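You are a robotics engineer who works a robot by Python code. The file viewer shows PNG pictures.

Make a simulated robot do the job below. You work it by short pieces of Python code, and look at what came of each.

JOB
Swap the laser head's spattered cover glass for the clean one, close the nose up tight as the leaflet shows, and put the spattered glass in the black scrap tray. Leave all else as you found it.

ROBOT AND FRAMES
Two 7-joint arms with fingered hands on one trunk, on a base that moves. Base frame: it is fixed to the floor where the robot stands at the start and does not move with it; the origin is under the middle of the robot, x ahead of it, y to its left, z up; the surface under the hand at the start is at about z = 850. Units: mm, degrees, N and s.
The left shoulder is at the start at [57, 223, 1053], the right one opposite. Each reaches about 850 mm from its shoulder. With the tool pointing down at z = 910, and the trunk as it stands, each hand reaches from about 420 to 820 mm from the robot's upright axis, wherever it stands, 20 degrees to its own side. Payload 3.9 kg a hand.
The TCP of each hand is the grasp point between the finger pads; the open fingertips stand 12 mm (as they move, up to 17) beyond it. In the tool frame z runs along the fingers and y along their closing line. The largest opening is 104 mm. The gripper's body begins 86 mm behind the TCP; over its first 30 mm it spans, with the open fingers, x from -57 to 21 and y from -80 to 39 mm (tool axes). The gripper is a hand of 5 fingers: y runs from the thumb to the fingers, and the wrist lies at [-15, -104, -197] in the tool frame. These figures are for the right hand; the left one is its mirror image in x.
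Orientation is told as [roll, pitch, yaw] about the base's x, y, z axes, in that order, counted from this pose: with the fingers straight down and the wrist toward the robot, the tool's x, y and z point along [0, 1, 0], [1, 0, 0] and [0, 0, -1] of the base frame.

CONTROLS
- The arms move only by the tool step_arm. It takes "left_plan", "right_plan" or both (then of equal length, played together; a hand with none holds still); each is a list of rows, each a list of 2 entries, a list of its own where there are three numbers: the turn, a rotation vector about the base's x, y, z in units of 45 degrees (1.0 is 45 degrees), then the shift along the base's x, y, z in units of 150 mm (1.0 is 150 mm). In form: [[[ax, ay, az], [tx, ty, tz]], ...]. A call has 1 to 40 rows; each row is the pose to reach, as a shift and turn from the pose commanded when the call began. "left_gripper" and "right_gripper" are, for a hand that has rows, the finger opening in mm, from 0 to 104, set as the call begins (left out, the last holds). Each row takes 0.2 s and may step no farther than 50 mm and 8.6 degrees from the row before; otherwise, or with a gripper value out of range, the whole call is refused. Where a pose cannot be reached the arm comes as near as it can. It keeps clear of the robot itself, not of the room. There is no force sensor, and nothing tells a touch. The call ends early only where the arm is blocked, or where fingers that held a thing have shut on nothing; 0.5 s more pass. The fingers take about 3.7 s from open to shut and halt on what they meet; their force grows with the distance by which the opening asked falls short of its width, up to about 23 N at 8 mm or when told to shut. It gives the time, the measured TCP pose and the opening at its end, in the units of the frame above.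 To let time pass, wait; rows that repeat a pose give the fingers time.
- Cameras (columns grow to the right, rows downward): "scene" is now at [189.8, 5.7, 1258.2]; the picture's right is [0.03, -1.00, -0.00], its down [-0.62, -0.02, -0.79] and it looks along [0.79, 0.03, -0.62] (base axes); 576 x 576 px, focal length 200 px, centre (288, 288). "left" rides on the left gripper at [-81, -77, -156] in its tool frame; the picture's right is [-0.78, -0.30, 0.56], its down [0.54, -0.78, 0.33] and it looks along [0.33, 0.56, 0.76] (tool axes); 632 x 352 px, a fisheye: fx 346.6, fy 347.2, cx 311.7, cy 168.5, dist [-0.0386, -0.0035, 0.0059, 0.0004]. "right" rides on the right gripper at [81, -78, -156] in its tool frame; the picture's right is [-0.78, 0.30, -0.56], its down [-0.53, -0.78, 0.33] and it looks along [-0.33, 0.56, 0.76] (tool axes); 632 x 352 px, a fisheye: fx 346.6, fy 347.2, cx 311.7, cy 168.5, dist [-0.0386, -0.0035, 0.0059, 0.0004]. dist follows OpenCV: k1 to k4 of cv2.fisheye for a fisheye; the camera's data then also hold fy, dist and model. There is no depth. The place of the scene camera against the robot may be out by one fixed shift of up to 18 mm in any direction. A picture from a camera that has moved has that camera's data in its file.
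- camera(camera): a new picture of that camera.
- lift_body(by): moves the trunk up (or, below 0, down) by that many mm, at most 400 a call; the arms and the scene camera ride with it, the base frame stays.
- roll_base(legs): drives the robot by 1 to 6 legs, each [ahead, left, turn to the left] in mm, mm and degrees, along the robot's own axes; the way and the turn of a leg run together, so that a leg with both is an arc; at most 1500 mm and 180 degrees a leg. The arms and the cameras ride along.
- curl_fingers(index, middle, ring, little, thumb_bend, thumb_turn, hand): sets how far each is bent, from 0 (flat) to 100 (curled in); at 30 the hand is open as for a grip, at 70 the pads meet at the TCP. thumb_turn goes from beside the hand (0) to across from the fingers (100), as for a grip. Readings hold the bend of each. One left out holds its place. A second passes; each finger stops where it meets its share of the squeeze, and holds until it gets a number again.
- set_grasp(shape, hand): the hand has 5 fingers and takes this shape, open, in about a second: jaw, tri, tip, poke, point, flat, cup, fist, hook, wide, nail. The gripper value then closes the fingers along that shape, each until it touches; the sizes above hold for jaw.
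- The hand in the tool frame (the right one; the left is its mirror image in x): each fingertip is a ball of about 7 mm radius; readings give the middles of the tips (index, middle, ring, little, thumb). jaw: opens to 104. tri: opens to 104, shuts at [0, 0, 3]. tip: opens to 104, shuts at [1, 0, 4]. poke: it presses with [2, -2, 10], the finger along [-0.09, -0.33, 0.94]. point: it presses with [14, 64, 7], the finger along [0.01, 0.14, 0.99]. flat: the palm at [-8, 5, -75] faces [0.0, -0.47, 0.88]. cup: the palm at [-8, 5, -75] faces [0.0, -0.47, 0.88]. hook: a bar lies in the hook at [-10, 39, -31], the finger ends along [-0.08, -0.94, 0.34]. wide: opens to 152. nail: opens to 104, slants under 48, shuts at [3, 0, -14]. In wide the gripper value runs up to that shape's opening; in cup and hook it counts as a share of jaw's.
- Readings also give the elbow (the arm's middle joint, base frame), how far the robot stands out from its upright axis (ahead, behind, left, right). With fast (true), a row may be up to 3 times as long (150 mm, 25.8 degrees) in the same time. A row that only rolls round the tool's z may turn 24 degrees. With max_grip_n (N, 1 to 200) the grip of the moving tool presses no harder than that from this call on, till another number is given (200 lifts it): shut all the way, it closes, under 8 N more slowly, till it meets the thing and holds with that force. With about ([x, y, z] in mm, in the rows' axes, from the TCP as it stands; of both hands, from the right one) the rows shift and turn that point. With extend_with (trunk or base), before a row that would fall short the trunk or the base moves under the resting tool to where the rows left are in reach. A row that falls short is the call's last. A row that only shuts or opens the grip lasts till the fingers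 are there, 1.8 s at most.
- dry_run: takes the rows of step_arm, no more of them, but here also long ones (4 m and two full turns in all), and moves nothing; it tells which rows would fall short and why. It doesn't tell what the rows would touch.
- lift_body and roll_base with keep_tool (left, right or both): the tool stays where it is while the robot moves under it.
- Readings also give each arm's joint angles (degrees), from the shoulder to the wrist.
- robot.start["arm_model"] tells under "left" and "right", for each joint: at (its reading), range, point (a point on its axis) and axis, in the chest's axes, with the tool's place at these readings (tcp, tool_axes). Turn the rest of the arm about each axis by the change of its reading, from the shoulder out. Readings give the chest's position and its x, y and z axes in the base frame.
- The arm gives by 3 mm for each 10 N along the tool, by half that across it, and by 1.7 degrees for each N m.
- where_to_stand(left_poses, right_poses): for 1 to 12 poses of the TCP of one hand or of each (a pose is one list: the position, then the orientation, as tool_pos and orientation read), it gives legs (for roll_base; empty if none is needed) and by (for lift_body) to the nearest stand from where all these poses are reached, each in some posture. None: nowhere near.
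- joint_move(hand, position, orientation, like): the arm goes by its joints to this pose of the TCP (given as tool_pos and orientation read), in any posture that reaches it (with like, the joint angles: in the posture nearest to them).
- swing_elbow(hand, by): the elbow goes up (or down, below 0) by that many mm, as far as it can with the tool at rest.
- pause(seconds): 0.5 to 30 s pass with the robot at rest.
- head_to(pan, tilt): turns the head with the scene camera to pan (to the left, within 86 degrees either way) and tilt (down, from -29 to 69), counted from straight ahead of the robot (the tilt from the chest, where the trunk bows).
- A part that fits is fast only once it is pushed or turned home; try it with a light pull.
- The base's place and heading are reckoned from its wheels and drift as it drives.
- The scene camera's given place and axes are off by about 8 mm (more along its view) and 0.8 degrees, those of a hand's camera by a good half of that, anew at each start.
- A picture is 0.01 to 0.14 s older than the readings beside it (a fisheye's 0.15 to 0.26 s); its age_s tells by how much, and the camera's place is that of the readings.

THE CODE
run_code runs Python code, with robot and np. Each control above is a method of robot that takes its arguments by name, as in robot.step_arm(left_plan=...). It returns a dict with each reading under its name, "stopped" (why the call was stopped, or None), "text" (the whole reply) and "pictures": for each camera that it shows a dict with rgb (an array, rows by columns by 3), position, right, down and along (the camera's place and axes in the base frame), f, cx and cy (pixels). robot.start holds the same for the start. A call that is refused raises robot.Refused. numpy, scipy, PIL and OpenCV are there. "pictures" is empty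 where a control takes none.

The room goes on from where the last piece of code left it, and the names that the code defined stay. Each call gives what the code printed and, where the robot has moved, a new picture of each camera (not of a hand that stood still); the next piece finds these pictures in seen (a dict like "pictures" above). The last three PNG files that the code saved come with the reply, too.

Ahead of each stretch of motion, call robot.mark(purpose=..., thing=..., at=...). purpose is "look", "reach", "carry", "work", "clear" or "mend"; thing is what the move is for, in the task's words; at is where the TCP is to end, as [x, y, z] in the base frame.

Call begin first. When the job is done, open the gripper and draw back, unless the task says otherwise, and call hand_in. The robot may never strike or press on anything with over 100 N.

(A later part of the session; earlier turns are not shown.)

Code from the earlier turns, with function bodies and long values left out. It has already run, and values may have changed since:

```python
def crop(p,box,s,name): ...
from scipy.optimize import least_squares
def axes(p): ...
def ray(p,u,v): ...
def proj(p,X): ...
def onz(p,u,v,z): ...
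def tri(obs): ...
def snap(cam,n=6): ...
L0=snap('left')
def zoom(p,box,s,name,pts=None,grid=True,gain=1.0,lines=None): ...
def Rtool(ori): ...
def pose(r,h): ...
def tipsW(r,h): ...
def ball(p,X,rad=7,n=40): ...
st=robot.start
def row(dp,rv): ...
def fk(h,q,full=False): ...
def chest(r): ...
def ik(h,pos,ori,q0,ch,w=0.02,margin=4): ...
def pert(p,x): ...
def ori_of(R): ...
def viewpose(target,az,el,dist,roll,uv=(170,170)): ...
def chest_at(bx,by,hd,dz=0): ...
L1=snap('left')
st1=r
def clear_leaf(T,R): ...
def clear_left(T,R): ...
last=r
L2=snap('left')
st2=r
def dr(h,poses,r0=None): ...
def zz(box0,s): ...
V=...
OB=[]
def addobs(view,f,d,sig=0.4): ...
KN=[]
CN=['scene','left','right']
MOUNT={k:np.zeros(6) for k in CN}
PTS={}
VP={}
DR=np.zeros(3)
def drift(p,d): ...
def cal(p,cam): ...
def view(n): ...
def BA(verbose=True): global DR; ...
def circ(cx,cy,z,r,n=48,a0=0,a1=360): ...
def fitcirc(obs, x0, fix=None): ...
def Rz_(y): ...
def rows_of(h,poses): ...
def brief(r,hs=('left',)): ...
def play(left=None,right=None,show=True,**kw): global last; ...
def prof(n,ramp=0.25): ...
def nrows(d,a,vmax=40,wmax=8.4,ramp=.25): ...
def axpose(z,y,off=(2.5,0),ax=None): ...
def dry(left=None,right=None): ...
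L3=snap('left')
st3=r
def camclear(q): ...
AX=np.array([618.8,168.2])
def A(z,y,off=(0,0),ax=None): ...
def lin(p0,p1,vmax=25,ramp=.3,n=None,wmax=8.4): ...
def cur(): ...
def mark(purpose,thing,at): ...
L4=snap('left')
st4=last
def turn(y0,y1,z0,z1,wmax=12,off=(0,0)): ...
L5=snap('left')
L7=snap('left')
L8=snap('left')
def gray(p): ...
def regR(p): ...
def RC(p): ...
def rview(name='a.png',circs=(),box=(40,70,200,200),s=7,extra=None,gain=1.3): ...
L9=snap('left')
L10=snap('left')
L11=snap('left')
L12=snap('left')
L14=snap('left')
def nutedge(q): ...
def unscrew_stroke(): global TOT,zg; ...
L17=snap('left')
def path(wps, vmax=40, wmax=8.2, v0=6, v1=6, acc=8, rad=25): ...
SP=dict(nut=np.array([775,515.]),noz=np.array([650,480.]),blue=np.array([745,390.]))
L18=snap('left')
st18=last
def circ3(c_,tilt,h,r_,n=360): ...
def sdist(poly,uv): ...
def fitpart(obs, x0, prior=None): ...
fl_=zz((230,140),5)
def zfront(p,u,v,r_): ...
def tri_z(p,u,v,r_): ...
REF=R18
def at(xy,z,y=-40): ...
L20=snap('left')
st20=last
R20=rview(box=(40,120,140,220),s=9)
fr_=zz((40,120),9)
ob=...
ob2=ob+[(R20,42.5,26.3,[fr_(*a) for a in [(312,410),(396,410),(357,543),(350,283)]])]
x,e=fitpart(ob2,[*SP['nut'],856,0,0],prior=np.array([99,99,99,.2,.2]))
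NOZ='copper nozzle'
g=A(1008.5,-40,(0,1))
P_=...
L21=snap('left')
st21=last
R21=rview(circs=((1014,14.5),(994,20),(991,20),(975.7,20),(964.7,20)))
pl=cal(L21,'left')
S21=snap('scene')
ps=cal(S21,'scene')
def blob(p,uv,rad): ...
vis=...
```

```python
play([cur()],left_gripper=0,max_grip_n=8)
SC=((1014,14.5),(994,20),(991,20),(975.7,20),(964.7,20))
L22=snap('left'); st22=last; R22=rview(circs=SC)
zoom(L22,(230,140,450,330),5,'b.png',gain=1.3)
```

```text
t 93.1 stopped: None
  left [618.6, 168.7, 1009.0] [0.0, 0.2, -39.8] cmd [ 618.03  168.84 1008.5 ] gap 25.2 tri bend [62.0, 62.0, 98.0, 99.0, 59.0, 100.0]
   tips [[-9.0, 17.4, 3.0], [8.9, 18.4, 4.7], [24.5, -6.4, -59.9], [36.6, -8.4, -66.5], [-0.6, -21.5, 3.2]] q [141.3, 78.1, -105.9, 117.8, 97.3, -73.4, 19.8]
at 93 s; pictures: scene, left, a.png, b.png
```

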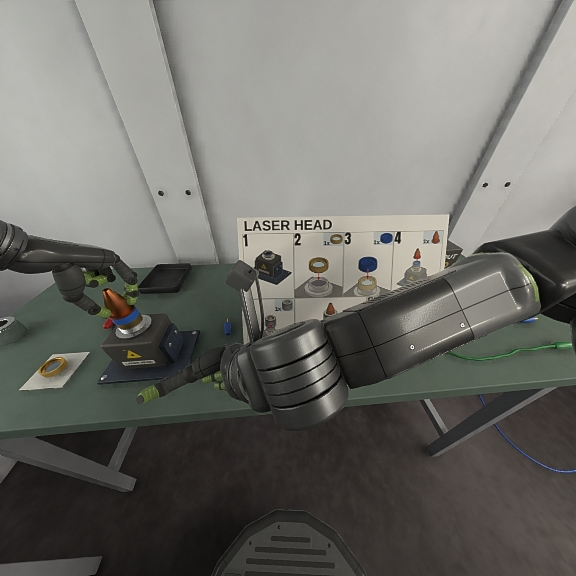

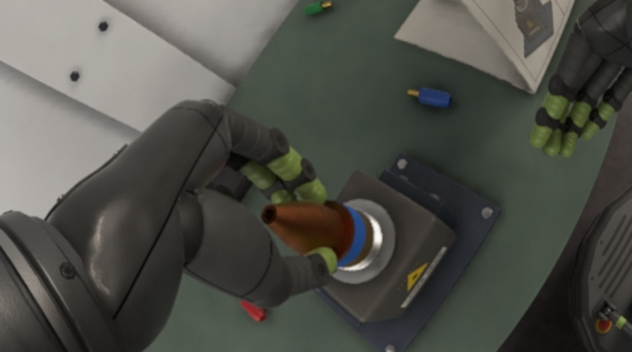

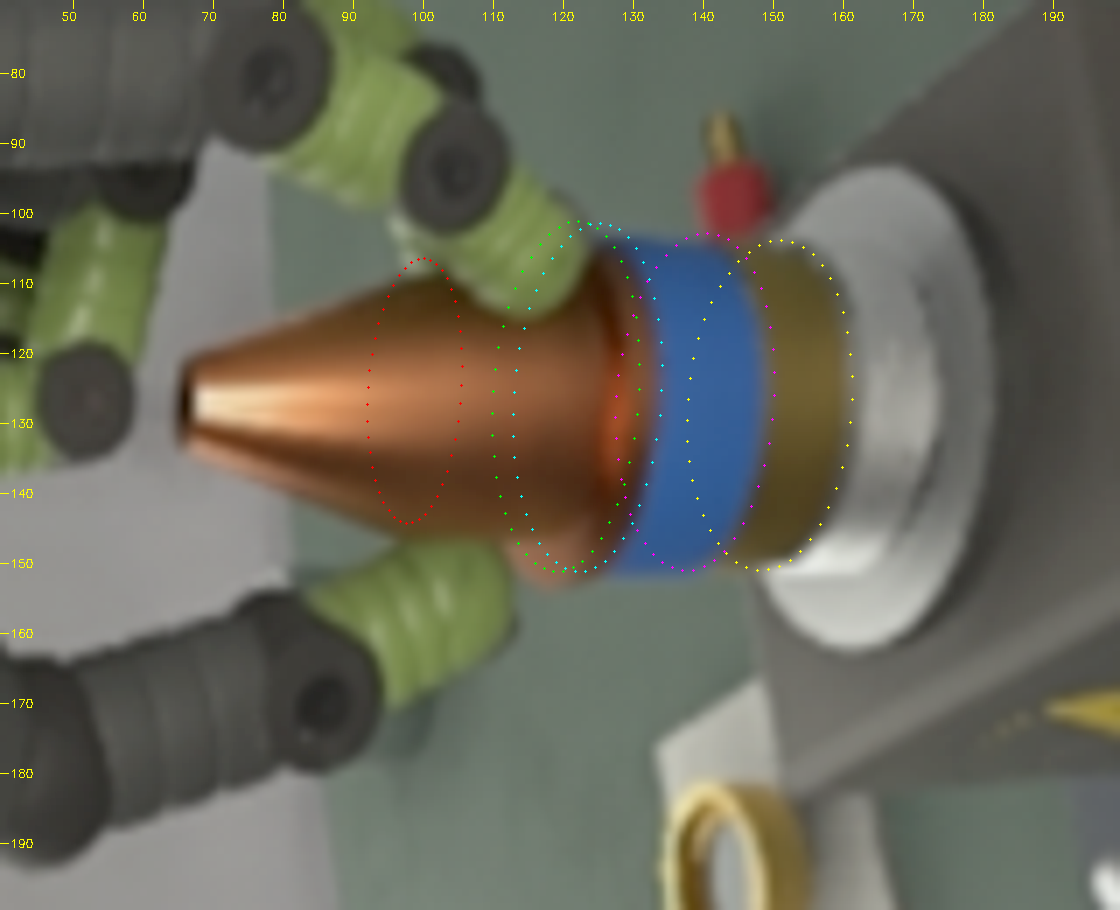

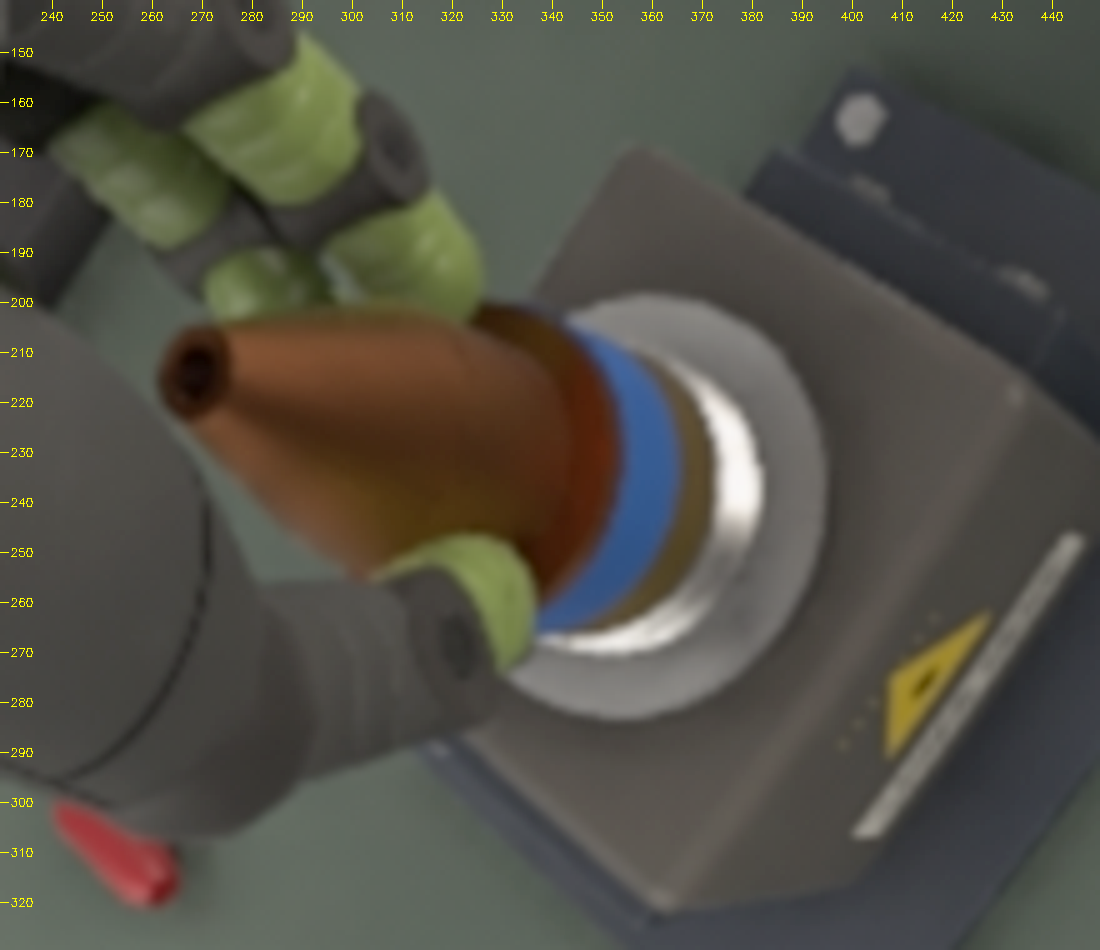

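```python
mark('carry',NOZ,[*SP['noz'],878])
def upby(*dz):
    t,R=cur(); return [(t+[0,0,d],R) for d in dz]
play(upby(3,8,16,26))
L23=snap('left'); st23=last; R23=rview(circs=SC[2:],box=(20,70,200,180))
zoom(L23,(230,140,450,330),5,'b.png',gain=1.3)
```

```text
t 94.5 stopped: None
  left [617.9, 168.8, 1034.6] [0.0, 0.2, -39.8] cmd [ 618.03  168.84 1034.5 ] gap 23.0 tri bend [62.0, 62.0, 100.0, 100.0, 60.0, 100.0]
   tips [[-9.0, 17.4, 3.0], [9.2, 17.2, 3.4], [25.4, -4.1, -66.0], [37.2, -6.4, -70.5], [-0.6, -21.5, 3.2]] q [142.7, 76.0, -103.5, 115.1, 99.8, -76.4, 19.5]
at 94 s; pictures: scene, left, a.png, b.png
```

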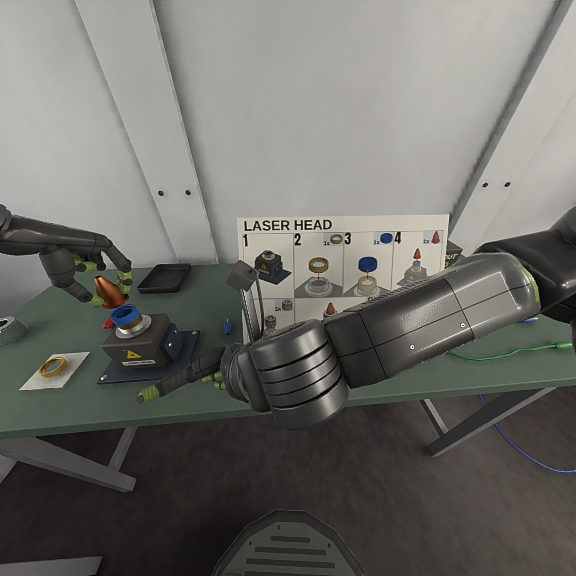

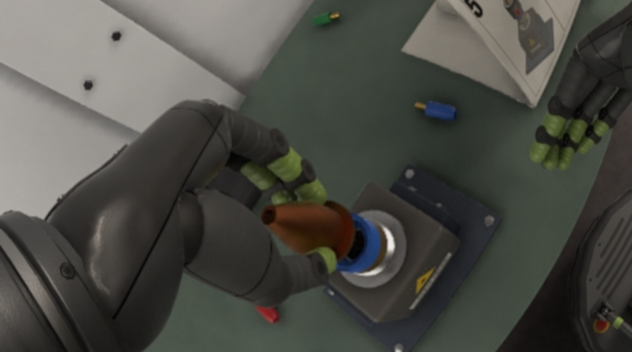

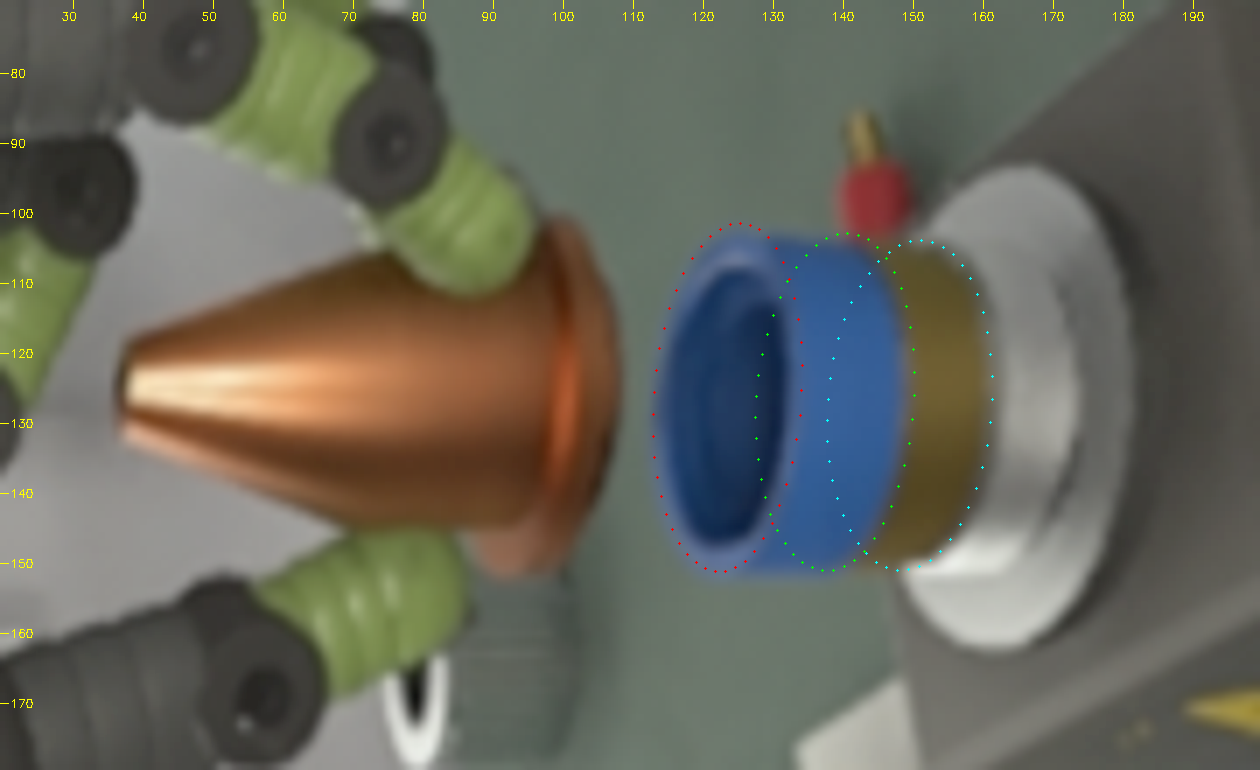

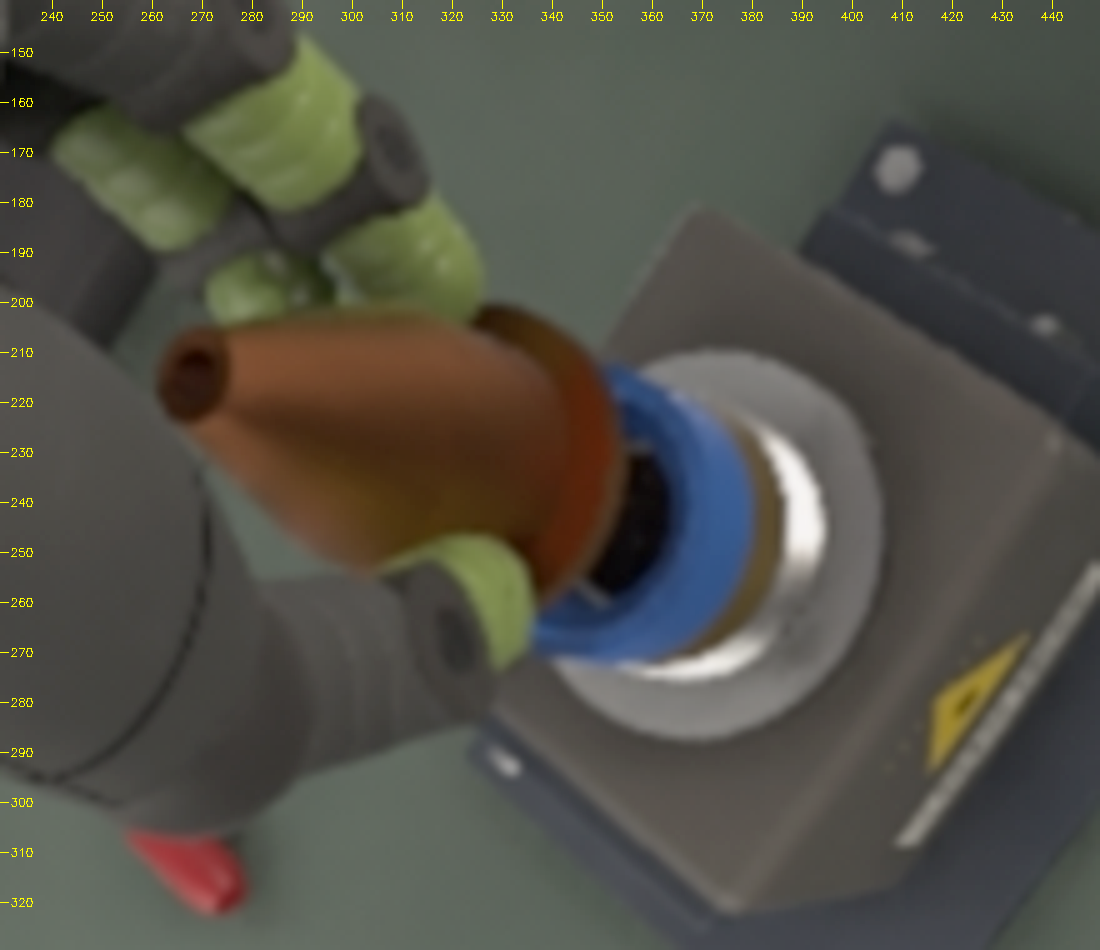

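```python
cN=AX+[-1,.9]
zoom(R23,(80,95,150,160),16,'a.png',gain=1.6,pts=[proj(R23,circ(*cN,z,r_,n=60)) for z,r_ in ((1020.5,20),(1017.5,20),(1012.5,14.5),(991,16.5))])
fr_=zz((20,70),7)
print([tri_z(R23,*fr_(622,385),r_) for r_ in (20,16,14,13)])
# clean glass on the tissue: rim top, from several views
pl20=cal(L20,'left'); zoom(L20,(520,0,632,150),8,'b.png',gain=1.2,pts=[proj(pl20,circ(*PTS['glass'][:2],z,r_)) for z,r_ in ((872.5,20),(861.5,20))])
zoom(R20,(120,160,180,235),14,'c.png',gain=1.3,pts=[proj(R20,circ(*PTS['glass'][:2],z,r_)) for z,r_ in ((872.5,20),(861.5,20),(856.5,14))])
```

```text
[np.float64(1013.9943457961068), np.float64(1012.1670385767314), np.float64(1011.2533849670438), np.float64(1010.7965581622)]
at 94 s; pictures: a.png, b.png, c.png
```

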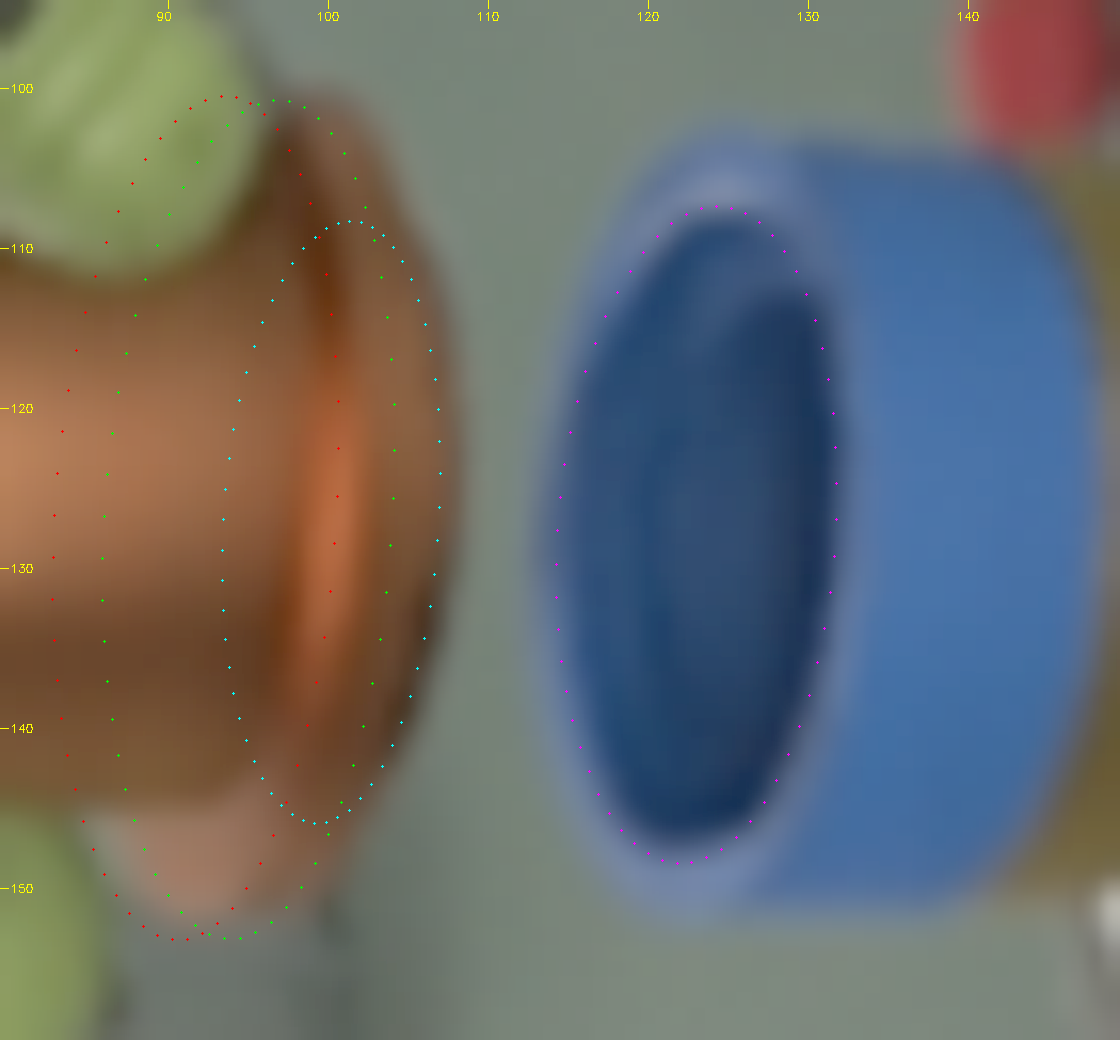

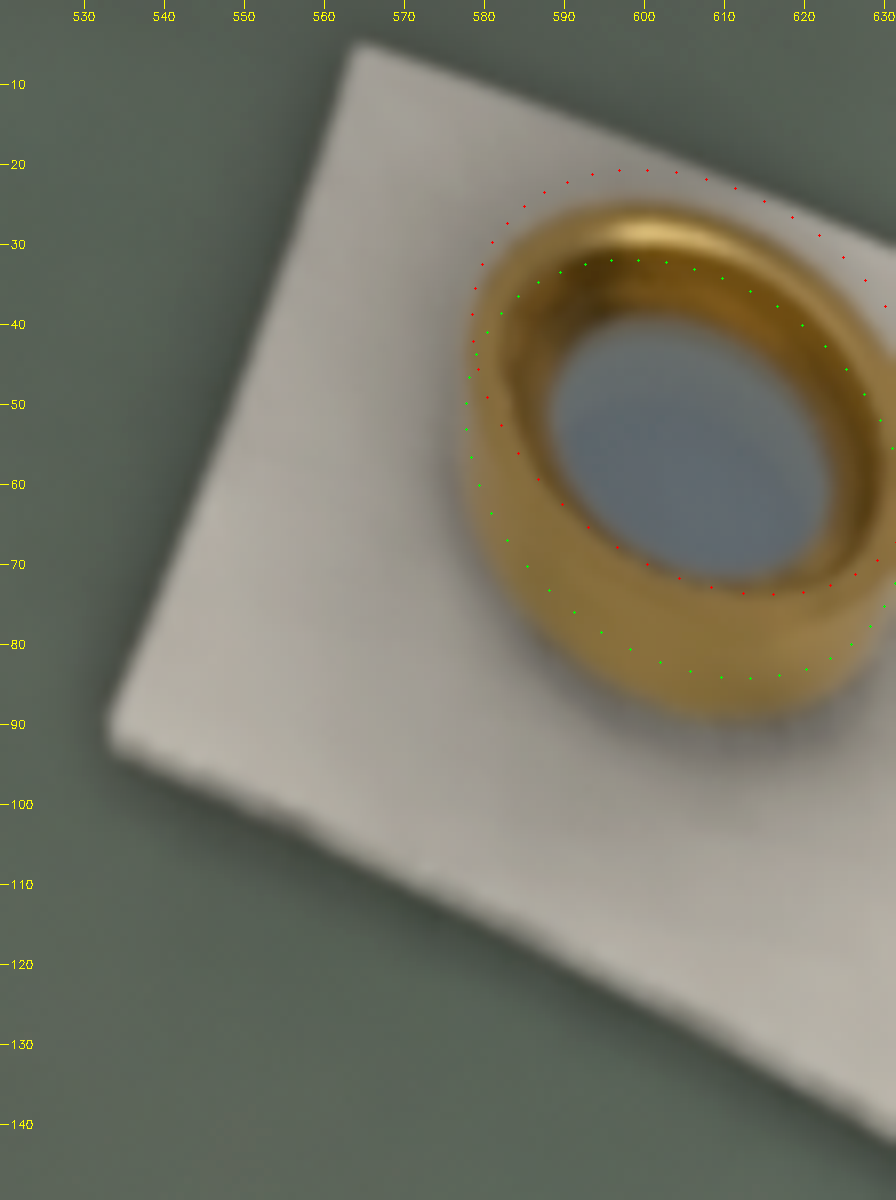

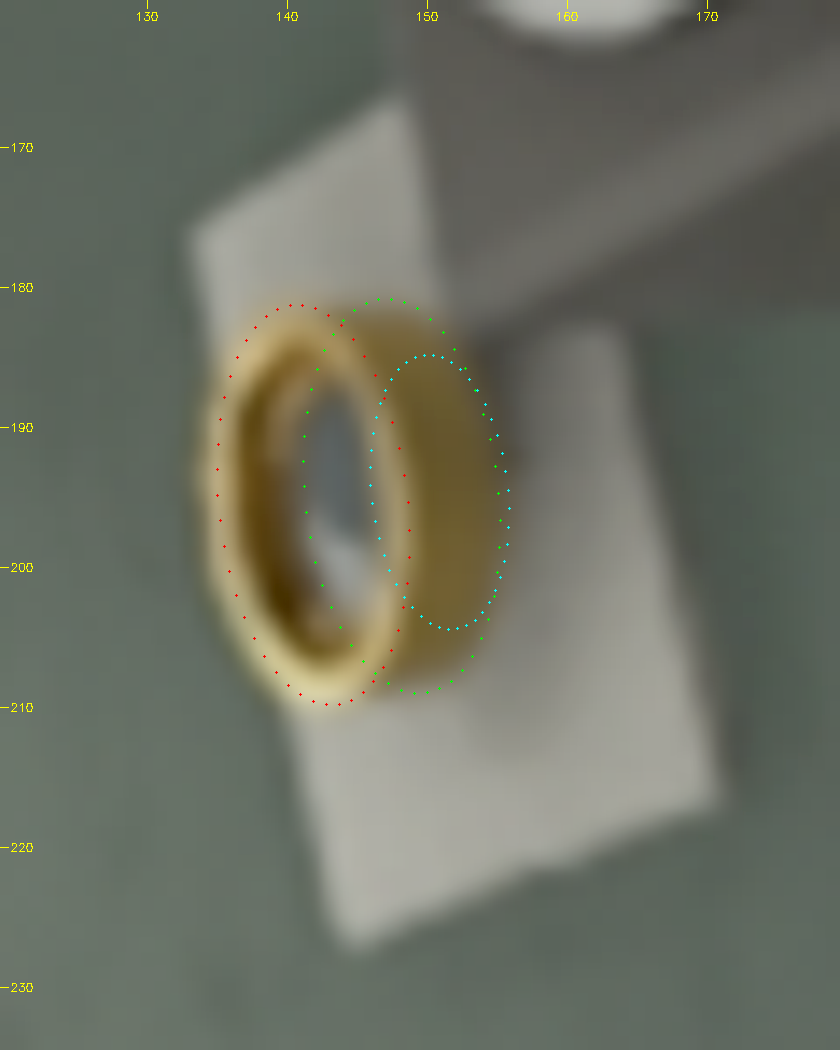

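```python
t=cur()[0]
P_=path([[*t,-40],[t[0],t[1],1055,-40],[*SP['noz'],975,-40],[*SP['noz'],880,-40]],rad=[(20,50),(110,60)],v0=10,v1=3,vmax=42,acc=6)+[at(SP['noz'],877.5)]
print(np.array([p[0] for p in P_]).round(),dry(P_))
play(P_)
L24=snap('left'); st24=last; R24=rview(box=(60,170,160,270),s=9)
zoom(L24,(230,140,450,330),5,'b.png',gain=1.3)
```

```text
[[ 619.  175. 1045.]
 [ 620.  192. 1047.]
 [ 623.  216. 1043.]
 [ 626.  244. 1036.]
 [ 629.  279. 1027.]
 [ 633.  317. 1017.]
 [ 637.  357. 1007.]
 [ 641.  396.  996.]
 [ 645.  433.  981.]
 [ 648.  460.  961.]
 [ 650.  476.  937.]
 [ 650.  480.  915.]
 [ 650.  480.  897.]
 [ 650.  480.  886.]
 [ 650.  480.  880.]
 [ 650.  480.  878.]] every row is in reach
t 98.1 stopped: None
  left [650.0, 478.8, 879.0] [0.0, 0.2, -39.8] cmd [650.  480.  877.5] gap 23.5 tri bend [63.0, 62.0, 100.0, 100.0, 60.0, 100.0]
   tips [[-9.7, 15.8, 4.1], [10.3, 18.4, 4.0], [25.4, -4.1, -66.0], [37.2, -6.4, -70.5], [-0.6, -21.5, 3.2]] q [142.4, 104.0, -115.5, 82.5, 102.5, -77.2, -42.1]
at 98 s; pictures: scene, left, a.png, b.png
```

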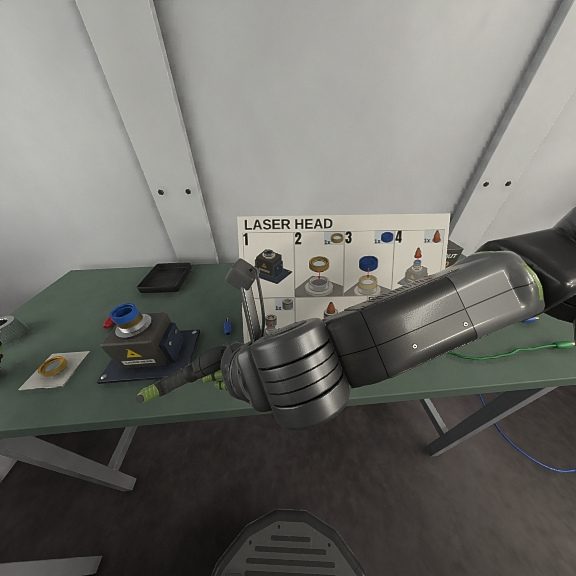

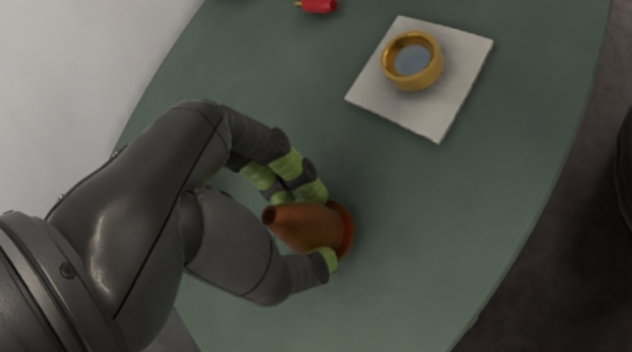

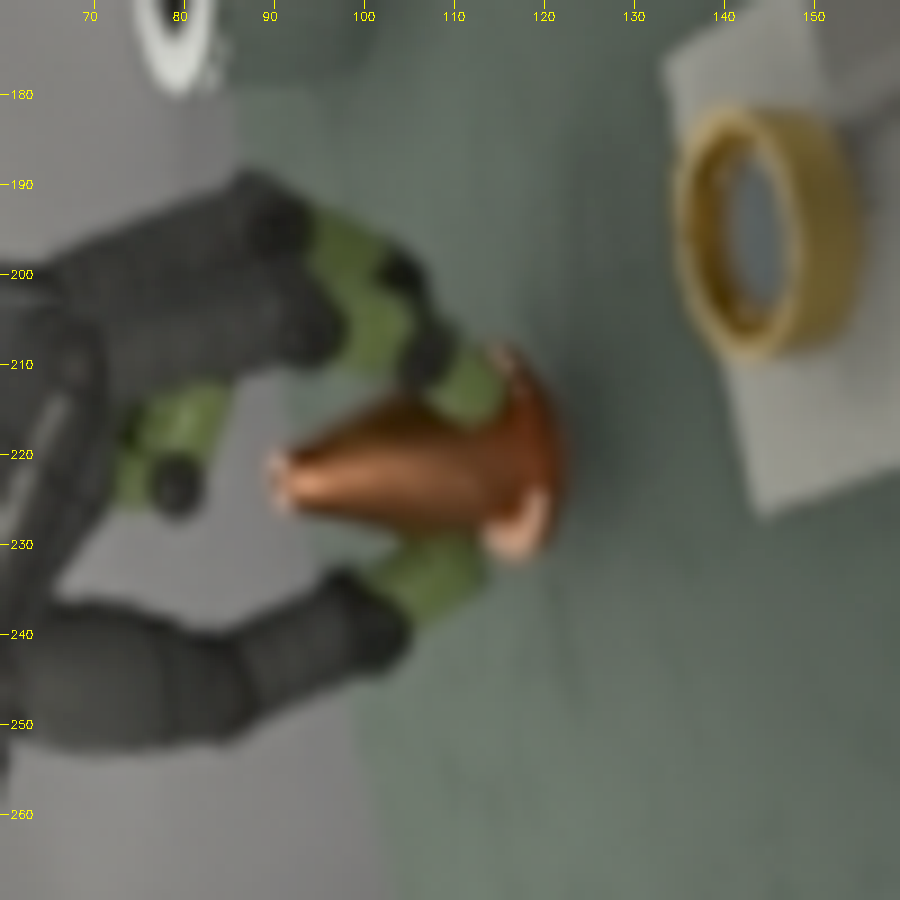

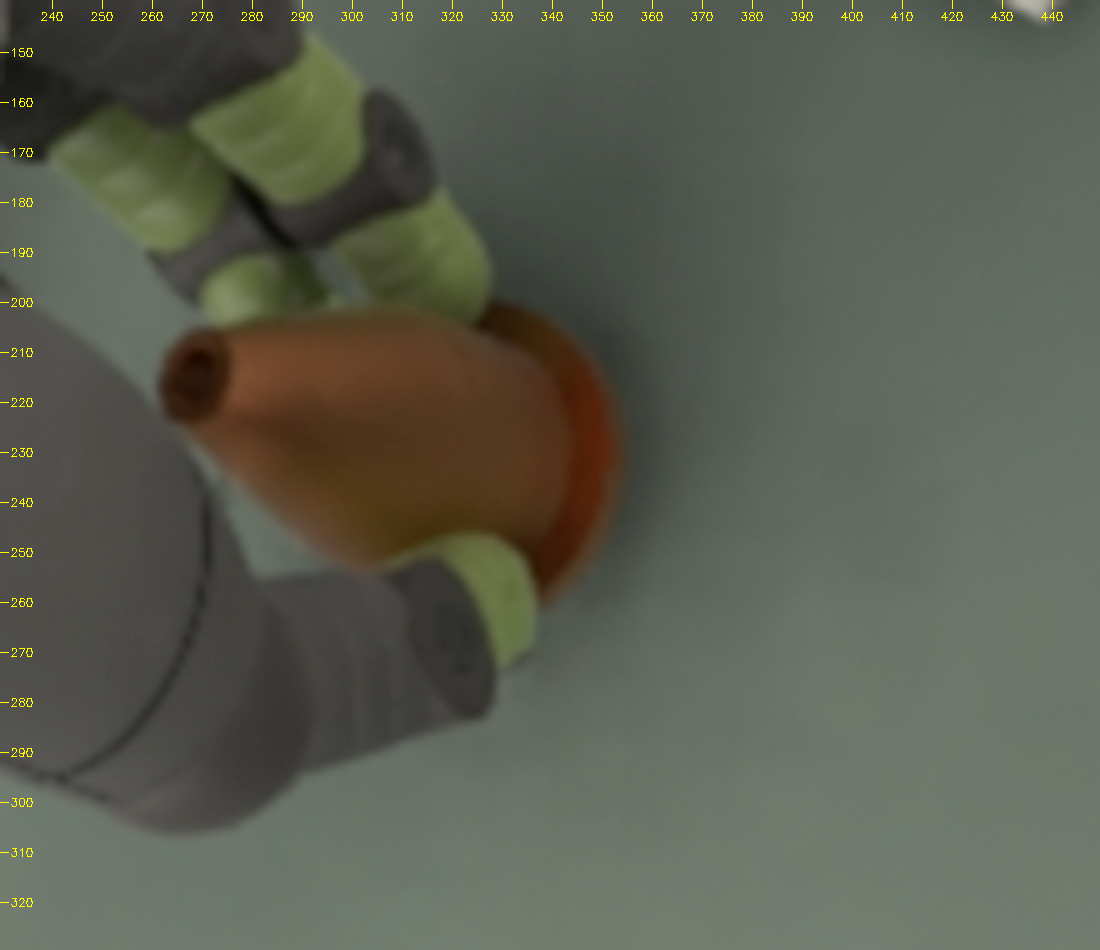

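```python
mark('clear',NOZ,[*SP['noz'],940])
play([cur()],left_gripper=54)
L25=snap('left'); st25=last; R25=rview(box=(60,170,160,270),s=9)
zoom(L25,(230,140,450,330),5,'b.png',gain=1.3)
zoom(L25,(335,5,505,155),6,'c.png',gain=1.2)
```

```text
t 99.9 stopped: None
  left [652.1, 479.4, 877.1] [0.0, 0.2, -39.8] cmd [650.  480.  877.5] gap 52.7 tri bend [49.0, 49.0, 95.0, 96.0, 50.0, 100.0]
   tips [[-9.2, 33.9, 3.1], [7.8, 33.5, 3.4], [25.2, -6.8, -55.8], [37.2, -7.7, -62.1], [-0.3, -34.6, 2.6]] q [142.4, 103.9, -115.6, 82.4, 102.6, -77.1, -42.1]
at 100 s; pictures: scene, left, a.png, b.png, c.png
```

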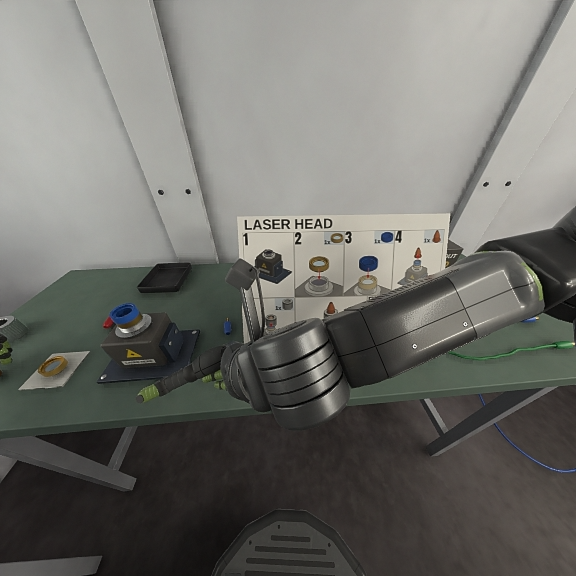

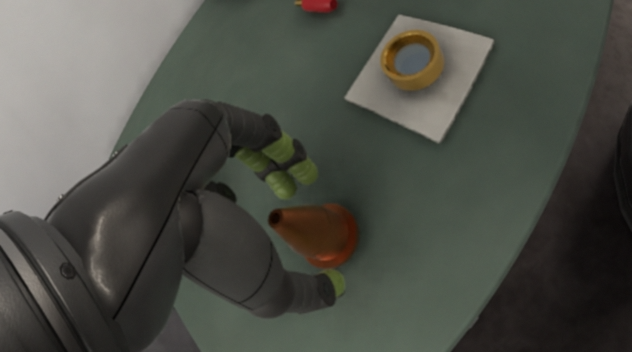

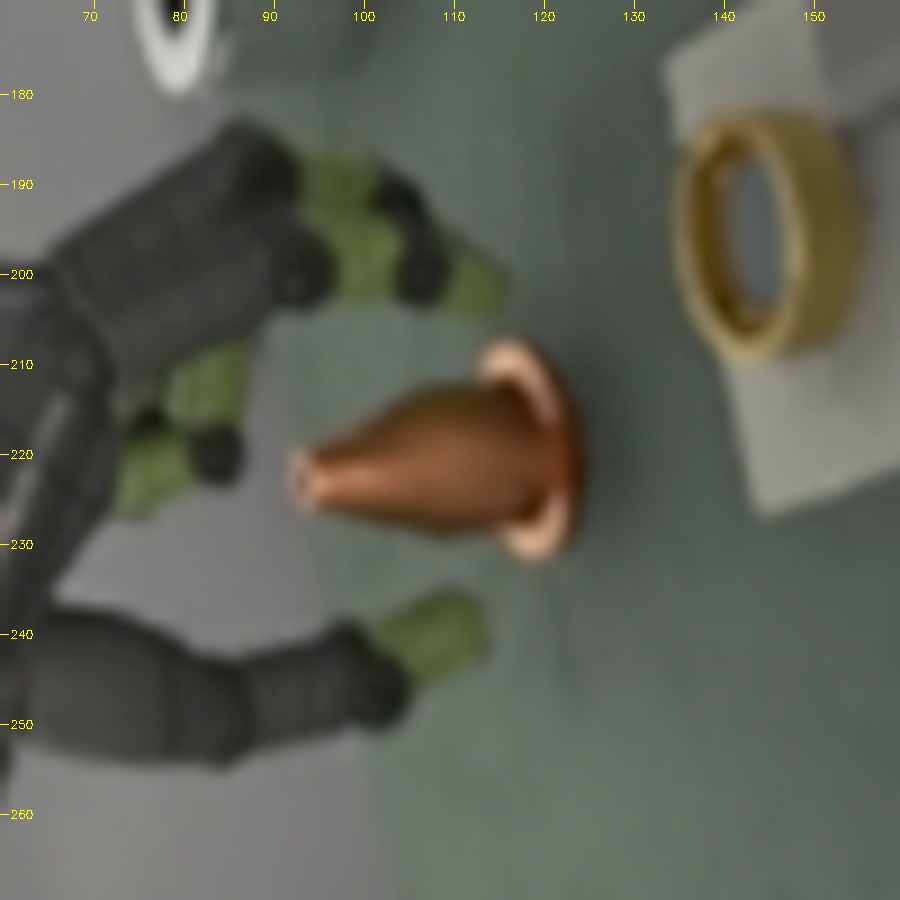

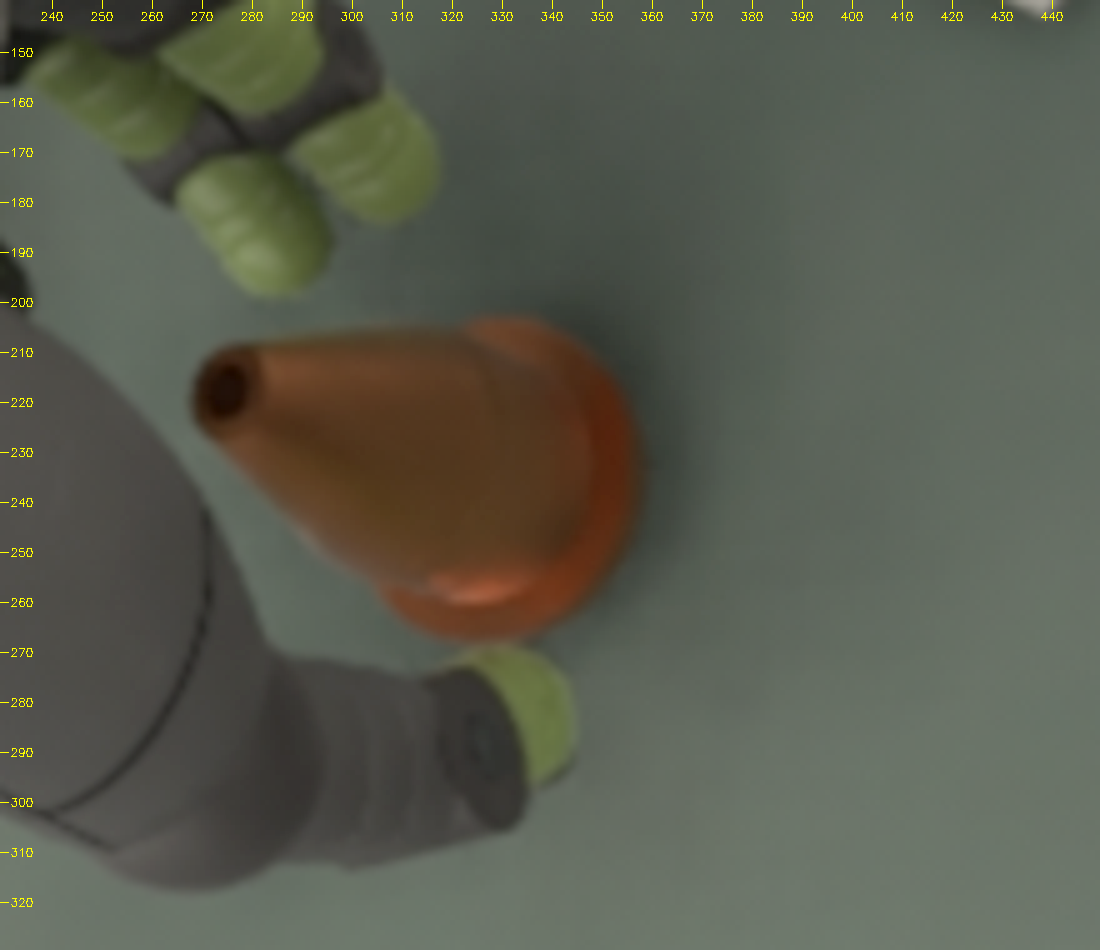

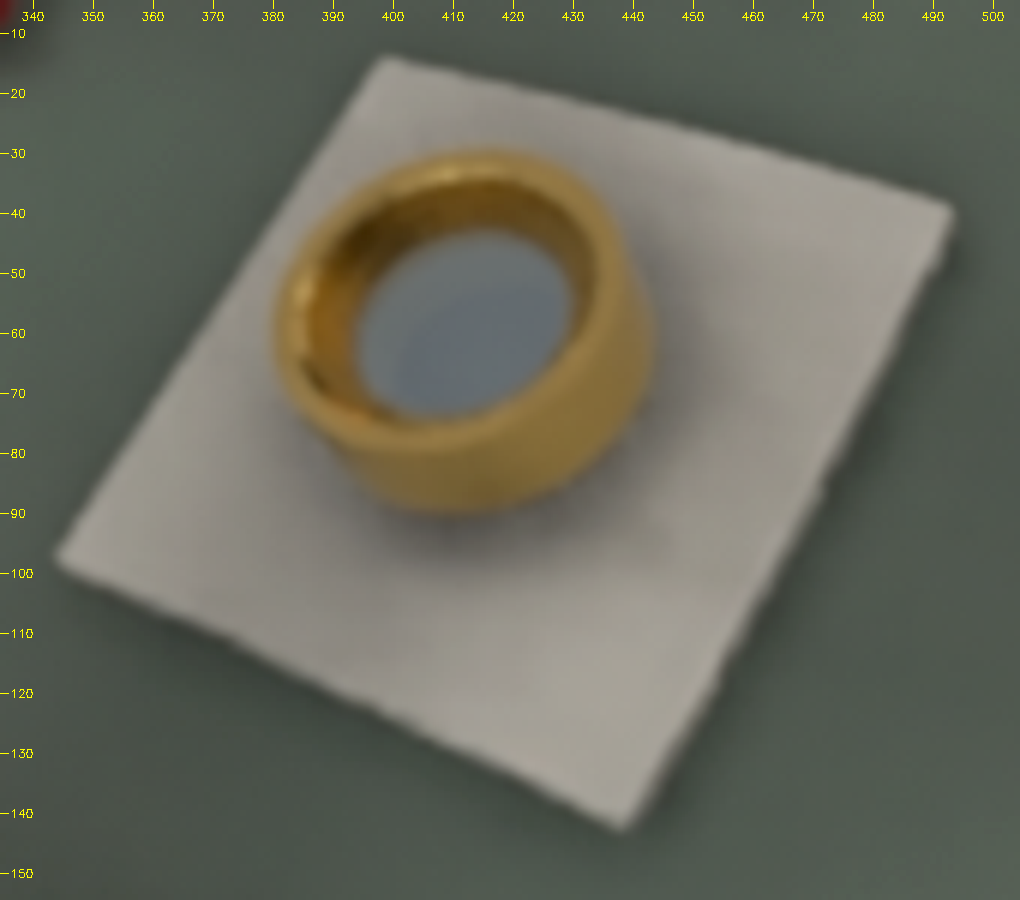

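```python
def atpose(p,T,R):
    q=dict(p); q['position']=np.array(T)+R@CAMn[0]; q['right'],q['down'],q['along']=CAMn[1]@R.T; return q
# nominal mount, averaged over pictures
ms=[(L0,st),(L1,st1),(L2,st2),(L3,st3),(L4,st4),(L18,st18),(L20,st20),(L21,st21),(L23,st23),(L25,st25)]
pp=[];aa=[]
for p,r in ms:
    t,R=pose(r,'left'); pp.append(R.T@(p['position']-t)); aa.append(axes(p)@R)
print(np.array(pp).std(0)); U,_,Vt=np.linalg.svd(np.mean(aa,0)); CAMn=(np.median(pp,0),U@Vt); print(CAMn[0])
def mix(p,T,R,w=.6):
    q=atpose(p,T,R); o=dict(p); o['position']=w*q['position']+(1-w)*p['position']
    U,_,Vt=np.linalg.svd(w*axes(q)+(1-w)*axes(p)); o['right'],o['down'],o['along']=U@Vt; return o
V['L25']=(mix(L25,*at(SP['noz'],877.5)),'left',1); V['L20']=(mix(L20,*at(SP['nut'],887.3)),'left',1)
V['L21']=(mix(L21,*A(1008.5,-40,(0,1))),'left',1); V['L23']=(mix(L23,*A(1034.5,-40,(0,1))),'left',1); V['L18']=(mix(L18,*A(1088,80)),'left',1); V['L17']=(mix(L17,*A(995.2,95)),'left',1)
V['L3']=(mix(L3,*axpose(1030,-160,(2.5,0),np.array([618.2,168.8]))),'left',1); V['L2']=(mix(L2,[628,168,1115],Rz_(-90)),'left',1)
addobs('L25',zz((335,5),6),dict(tBR=(383,54),tFR=(957,207),tFL=(625,835),tBL=(50,560)),.6)
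addobs('L20',zz((520,0),8),dict(tBR=(355,38),tBL=(100,745)),.7)
for n,ks in (('L21',('BR','FR')),('L23',('BR','FR')),('L18',('BL','BR','FR')),('L17',('BL','BR','FR'))):
    q=view(n)
    for k in ks:
        uv=proj(q,PTS[k])[0]; OB.append((n,k,tuple(blob(q,uv,5*346/np.linalg.norm(PTS[k]-q['position']))),.5))
addobs('L21',fl_,dict(dot=(918,683)),.5); addobs('L23',fl_,dict(dot=(963,704)),.5); addobs('L18',fl_,dict(tFR=(558,229),tBR=(805,71)),.7)
import inspect
VPS=np.array([.6,.6,.6,.1,.1,.1])
def BA(verbose=True):
    global DR
    names=sorted({o[1] for o in OB}); vn=list(V)
    x0=np.r_[np.concatenate([MOUNT[k] for k in CN]),DR,np.concatenate([VP.get(n,np.zeros(6)) for n in vn]),np.concatenate([PTS[k] for k in names])]
    byv={n:[o for o in OB if o[0]==n] for n in vn}; kv={n:[o for o in KN if o[0]==n] for n in vn}
    def f(x):
        M=x[:18].reshape(3,6); d=x[18:21]; vp=x[21:21+6*len(vn)].reshape(-1,6); X=dict(zip(names,x[21+6*len(vn):].reshape(-1,3)))
        res=[]
        for i,n in enumerate(vn):
            p,cam,g=V[n]; q=pert(p,M[CN.index(cam)]+vp[i])
            if g==0: q=drift(q,d)
            if byv[n]: res.append(((proj(q,[X[o[1]] for o in byv[n]])-[o[2] for o in byv[n]])/np.array([o[3] for o in byv[n]])[:,None]).ravel())
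            if kv[n]: res.append(((proj(q,[o[1] for o in kv[n]])-[o[2] for o in kv[n]])/np.array([o[3] for o in kv[n]])[:,None]).ravel())
        res+= [M[0]/[10,10,10,.6,.6,.6],M[1]/[3,3,4,.35,.35,.35],M[2]/[3,3,4,.35,.35,.35],d/[2,2,.3],(vp/VPS).ravel()]
        sc=np.array([X[k] for k in('FL','FR','BR','BL')]); res.append((sc[:,2]-sc[:,2].mean())/.2); res.append((sc[0]+sc[2]-sc[1]-sc[3])/.3); res.append((sc.mean(0)-X['tip'])[:2]/.4)
        ti=np.array([X[k][2] for k in('tFL','tFR','tBR','tBL')]); res.append((ti-ti.mean())/.3)
        return np.concatenate(res)
    s_=least_squares(f,x0,loss='soft_l1',f_scale=2); x=s_.x
    sd=np.sqrt(np.diag(np.linalg.inv(s_.jac.T@s_.jac)))
    for i,k in enumerate(CN): MOUNT[k]=x[6*i:6*i+6]
    DR=x[18:21]
    for i,n in enumerate(vn): VP[n]=x[21+6*i:27+6*i]
    o_=21+6*len(vn)
    for i,k in enumerate(names): PTS[k]=x[o_+3*i:o_+3*i+3]
    print('rms',np.sqrt(np.mean(s_.fun**2)),'drift',DR)
    for i,k in enumerate(CN): print(k,MOUNT[k],sd[6*i:6*i+6])
    for i,k in enumerate(names): print(k,PTS[k],sd[o_+3*i:o_+3*i+3])
    for n in vn: print(n,VP[n])
    for o in OB:
        e=proj(view(o[0]),PTS[o[1]])[0]-o[2]
        if np.abs(e).max()>2.2*o[3]: print('  big',o[0],o[1],e)
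BA()
```

```text
[0.65 0.9  0.86]
[ -81.37  -77.6  -155.36]
rms 0.4802130715518609 drift [-0.34 -1.24  0.14]
scene [ 4.77  6.85  8.   -0.27 -0.12  0.02] [1.44 1.53 1.52 0.19 0.19 0.15]
left [ 2.01  1.84 -2.58 -0.22  0.06  0.05] [0.67 0.6  0.86 0.1  0.11 0.1 ]
right [-2.52 -2.9  -7.43  0.06  0.21 -0.48] [1.1  0.94 1.11 0.14 0.16 0.13]
BL [682.61 232.74 861.3 ] [0.39 0.41 0.99]
BR [652.97  85.19 861.25] [0.45 0.39 0.99]
FL [584.67 252.54 861.27] [0.39 0.39 0.99]
FR [554.95 105.04 861.24] [0.41 0.37 0.99]
bluetip [676.05   6.35 861.68] [1.63 1.09 2.53]
cFL [591.48 217.54 942.45] [0.7  0.65 1.3 ]
cFR [574.79 134.05 943.23] [1.   0.89 1.53]
dot [580.19 176.73 913.44] [0.46 0.4  1.04]
glass [637.   358.56 866.6 ] [0.7  0.88 1.82]
tBL [684.85 391.13 854.2 ] [0.56 0.54 1.06]
tBR [668.91 311.4  854.24] [0.5  0.54 1.05]
tFL [606.05 407.23 854.03] [0.55 0.56 1.06]
tFR [590.03 327.49 854.04] [0.5  0.54 1.05]
tip [ 618.92  168.71 1043.12] [0.38 0.37 0.84]
S0 [-0.09  0.35 -0.13 -0.09 -0.04 -0.03]
L0 [-0.22 -0.42  0.   -0.    0.01  0.  ]
R0 [ 0.26  0.05 -0.24  0.03  0.   -0.03]
S1 [ 0.11 -0.32  0.16  0.08  0.03  0.03]
L1 [ 0.22  0.25 -0.1   0.02 -0.05 -0.  ]
R1 [ 0.02  0.21  0.05 -0.04  0.01 -0.03]
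L2 [-0.24  1.12  0.06 -0.11 -0.03  0.04]
R3 [-0.38 -0.38  0.06  0.01  0.01  0.02]
L3 [ 0.04 -0.02 -0.01  0.02  0.02  0.01]
L25 [-0.19 -0.21  0.03 -0.01 -0.01 -0.05]
L20 [-0.03 -0.35  0.07  0.02 -0.01 -0.01]
L21 [ 0.33  0.15 -0.41 -0.01  0.09  0.01]
L23 [ 0.2  -0.28  0.2   0.02  0.01 -0.02]
L18 [-0.14 -0.21 -0.14  0.04 -0.03  0.  ]
L17 [ 0.11  0.3   0.21 -0.03  0.01  0.02]
at 100 s; pictures: none, as the robot has not moved
```

```python
AX=np.array([618.9,168.8]); RV=view('R3')
def upd(q): return {**RV,'rgb':q['rgb']}
REF=upd(REF); R25=upd(R25); R23=upd(R23); R20=upd(R20)
fr_=zz((0,60),6)
for n,X,Y,r_ in (('flange top edge',788,400,20),('noz/blue',807,400,20),('blue/glass',903,405,20),('glass/seat',970,410,20),('seat foot',1043,410,21),('flange',1091,410,30)): print(n,tri_z(REF,*fr_(X,Y),r_))
f25=zz((335,5),6); f20=zz((520,0),8); f3=zz((270,180),4); fR=zz((120,160),14)
ob=[(view('L25'),11.3,20,[f25(*a) for a in [(480,149),(380,177),(305,245),(273,330),(300,410),(570,172),(615,225)]]),
(view('L25'),0,20,[f25(*a) for a in [(655,340),(625,425),(550,490),(460,514),(380,495)]]),
(view('L20'),11.3,20,[f20(*a) for a in [(645,200),(540,225),(480,290),(760,232),(850,305)]]),
(view('L20'),0,20,[f20(*a) for a in [(475,520),(540,635),(640,705),(740,727),(840,690)]]),
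(view('L3'),11.3,20,[f3(*a) for a in [(1312,140),(1388,225),(1305,325),(1365,165),(1365,290)]]),
(R20,11.3,20,[fR(*a) for a in [(200,480),(300,300),(320,712)]])]
GL,e=fitpart(ob,[637,358,860,0,0],prior=np.array([99,99,99,.1,.1])); print('clean glass (ring bottom)',GL,e)
ob=[(view('L25'),52,2.8,[fl_(*a) for a in [(228,363),(248,390),(225,419),(204,392)]]),(view('L25'),3,20,[fl_(*a) for a in [(510,316),(570,340),(490,641),(420,622)]]),(view('L25'),0.5,20,[fl_(*a) for a in [(641,470),(625,550),(620,395)]]),(R25,3,20,[zz((60,170),9)(*a) for a in [(508,338),(535,562)]]),(R25,0.5,20,[zz((60,170),9)(584,460)])]
NZ,e=fitpart(ob,[650,480,858,0,0],prior=np.array([99,99,99,.1,.1])); print('nozzle (flange bottom)',NZ,e)
print(tri([(view('L25'),*fl_(226,391)),(R25,*zz((60,170),9)(303,480))]))
S25=snap('scene'); ps=cal(S25,'scene'); SC=((990.5,20),(975.2,20),(964.2,20))
zoom(R25,(100,85,190,170),11,'a.png',gain=1.3,pts=[proj(R25,circ(*AX,z,r_)) for z,r_ in SC])
zoom(S25,(95,285,165,355),13,'b.png',gain=1.3,pts=[proj(ps,circ(*AX,z,r_)) for z,r_ in SC+((951.5,30),)])
```

```text
flange top edge 993.5355987907084
noz/blue 990.6098117823955
blue/glass 975.3334948260294
glass/seat 964.166702032847
seat foot 952.260606051655
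flange 950.45989443502
clean glass (ring bottom) [637.4  359.29 859.08  -0.02  -0.  ] 0.43006789025167574
nozzle (flange bottom) [650.11 481.11 854.57  -0.02  -0.02] 0.5321241574171724
(array([649.31, 481.03, 907.81]), [array([-0.6, -0.3]), array([0.2, 0.1])])
at 100 s; pictures: a.png, b.png
```

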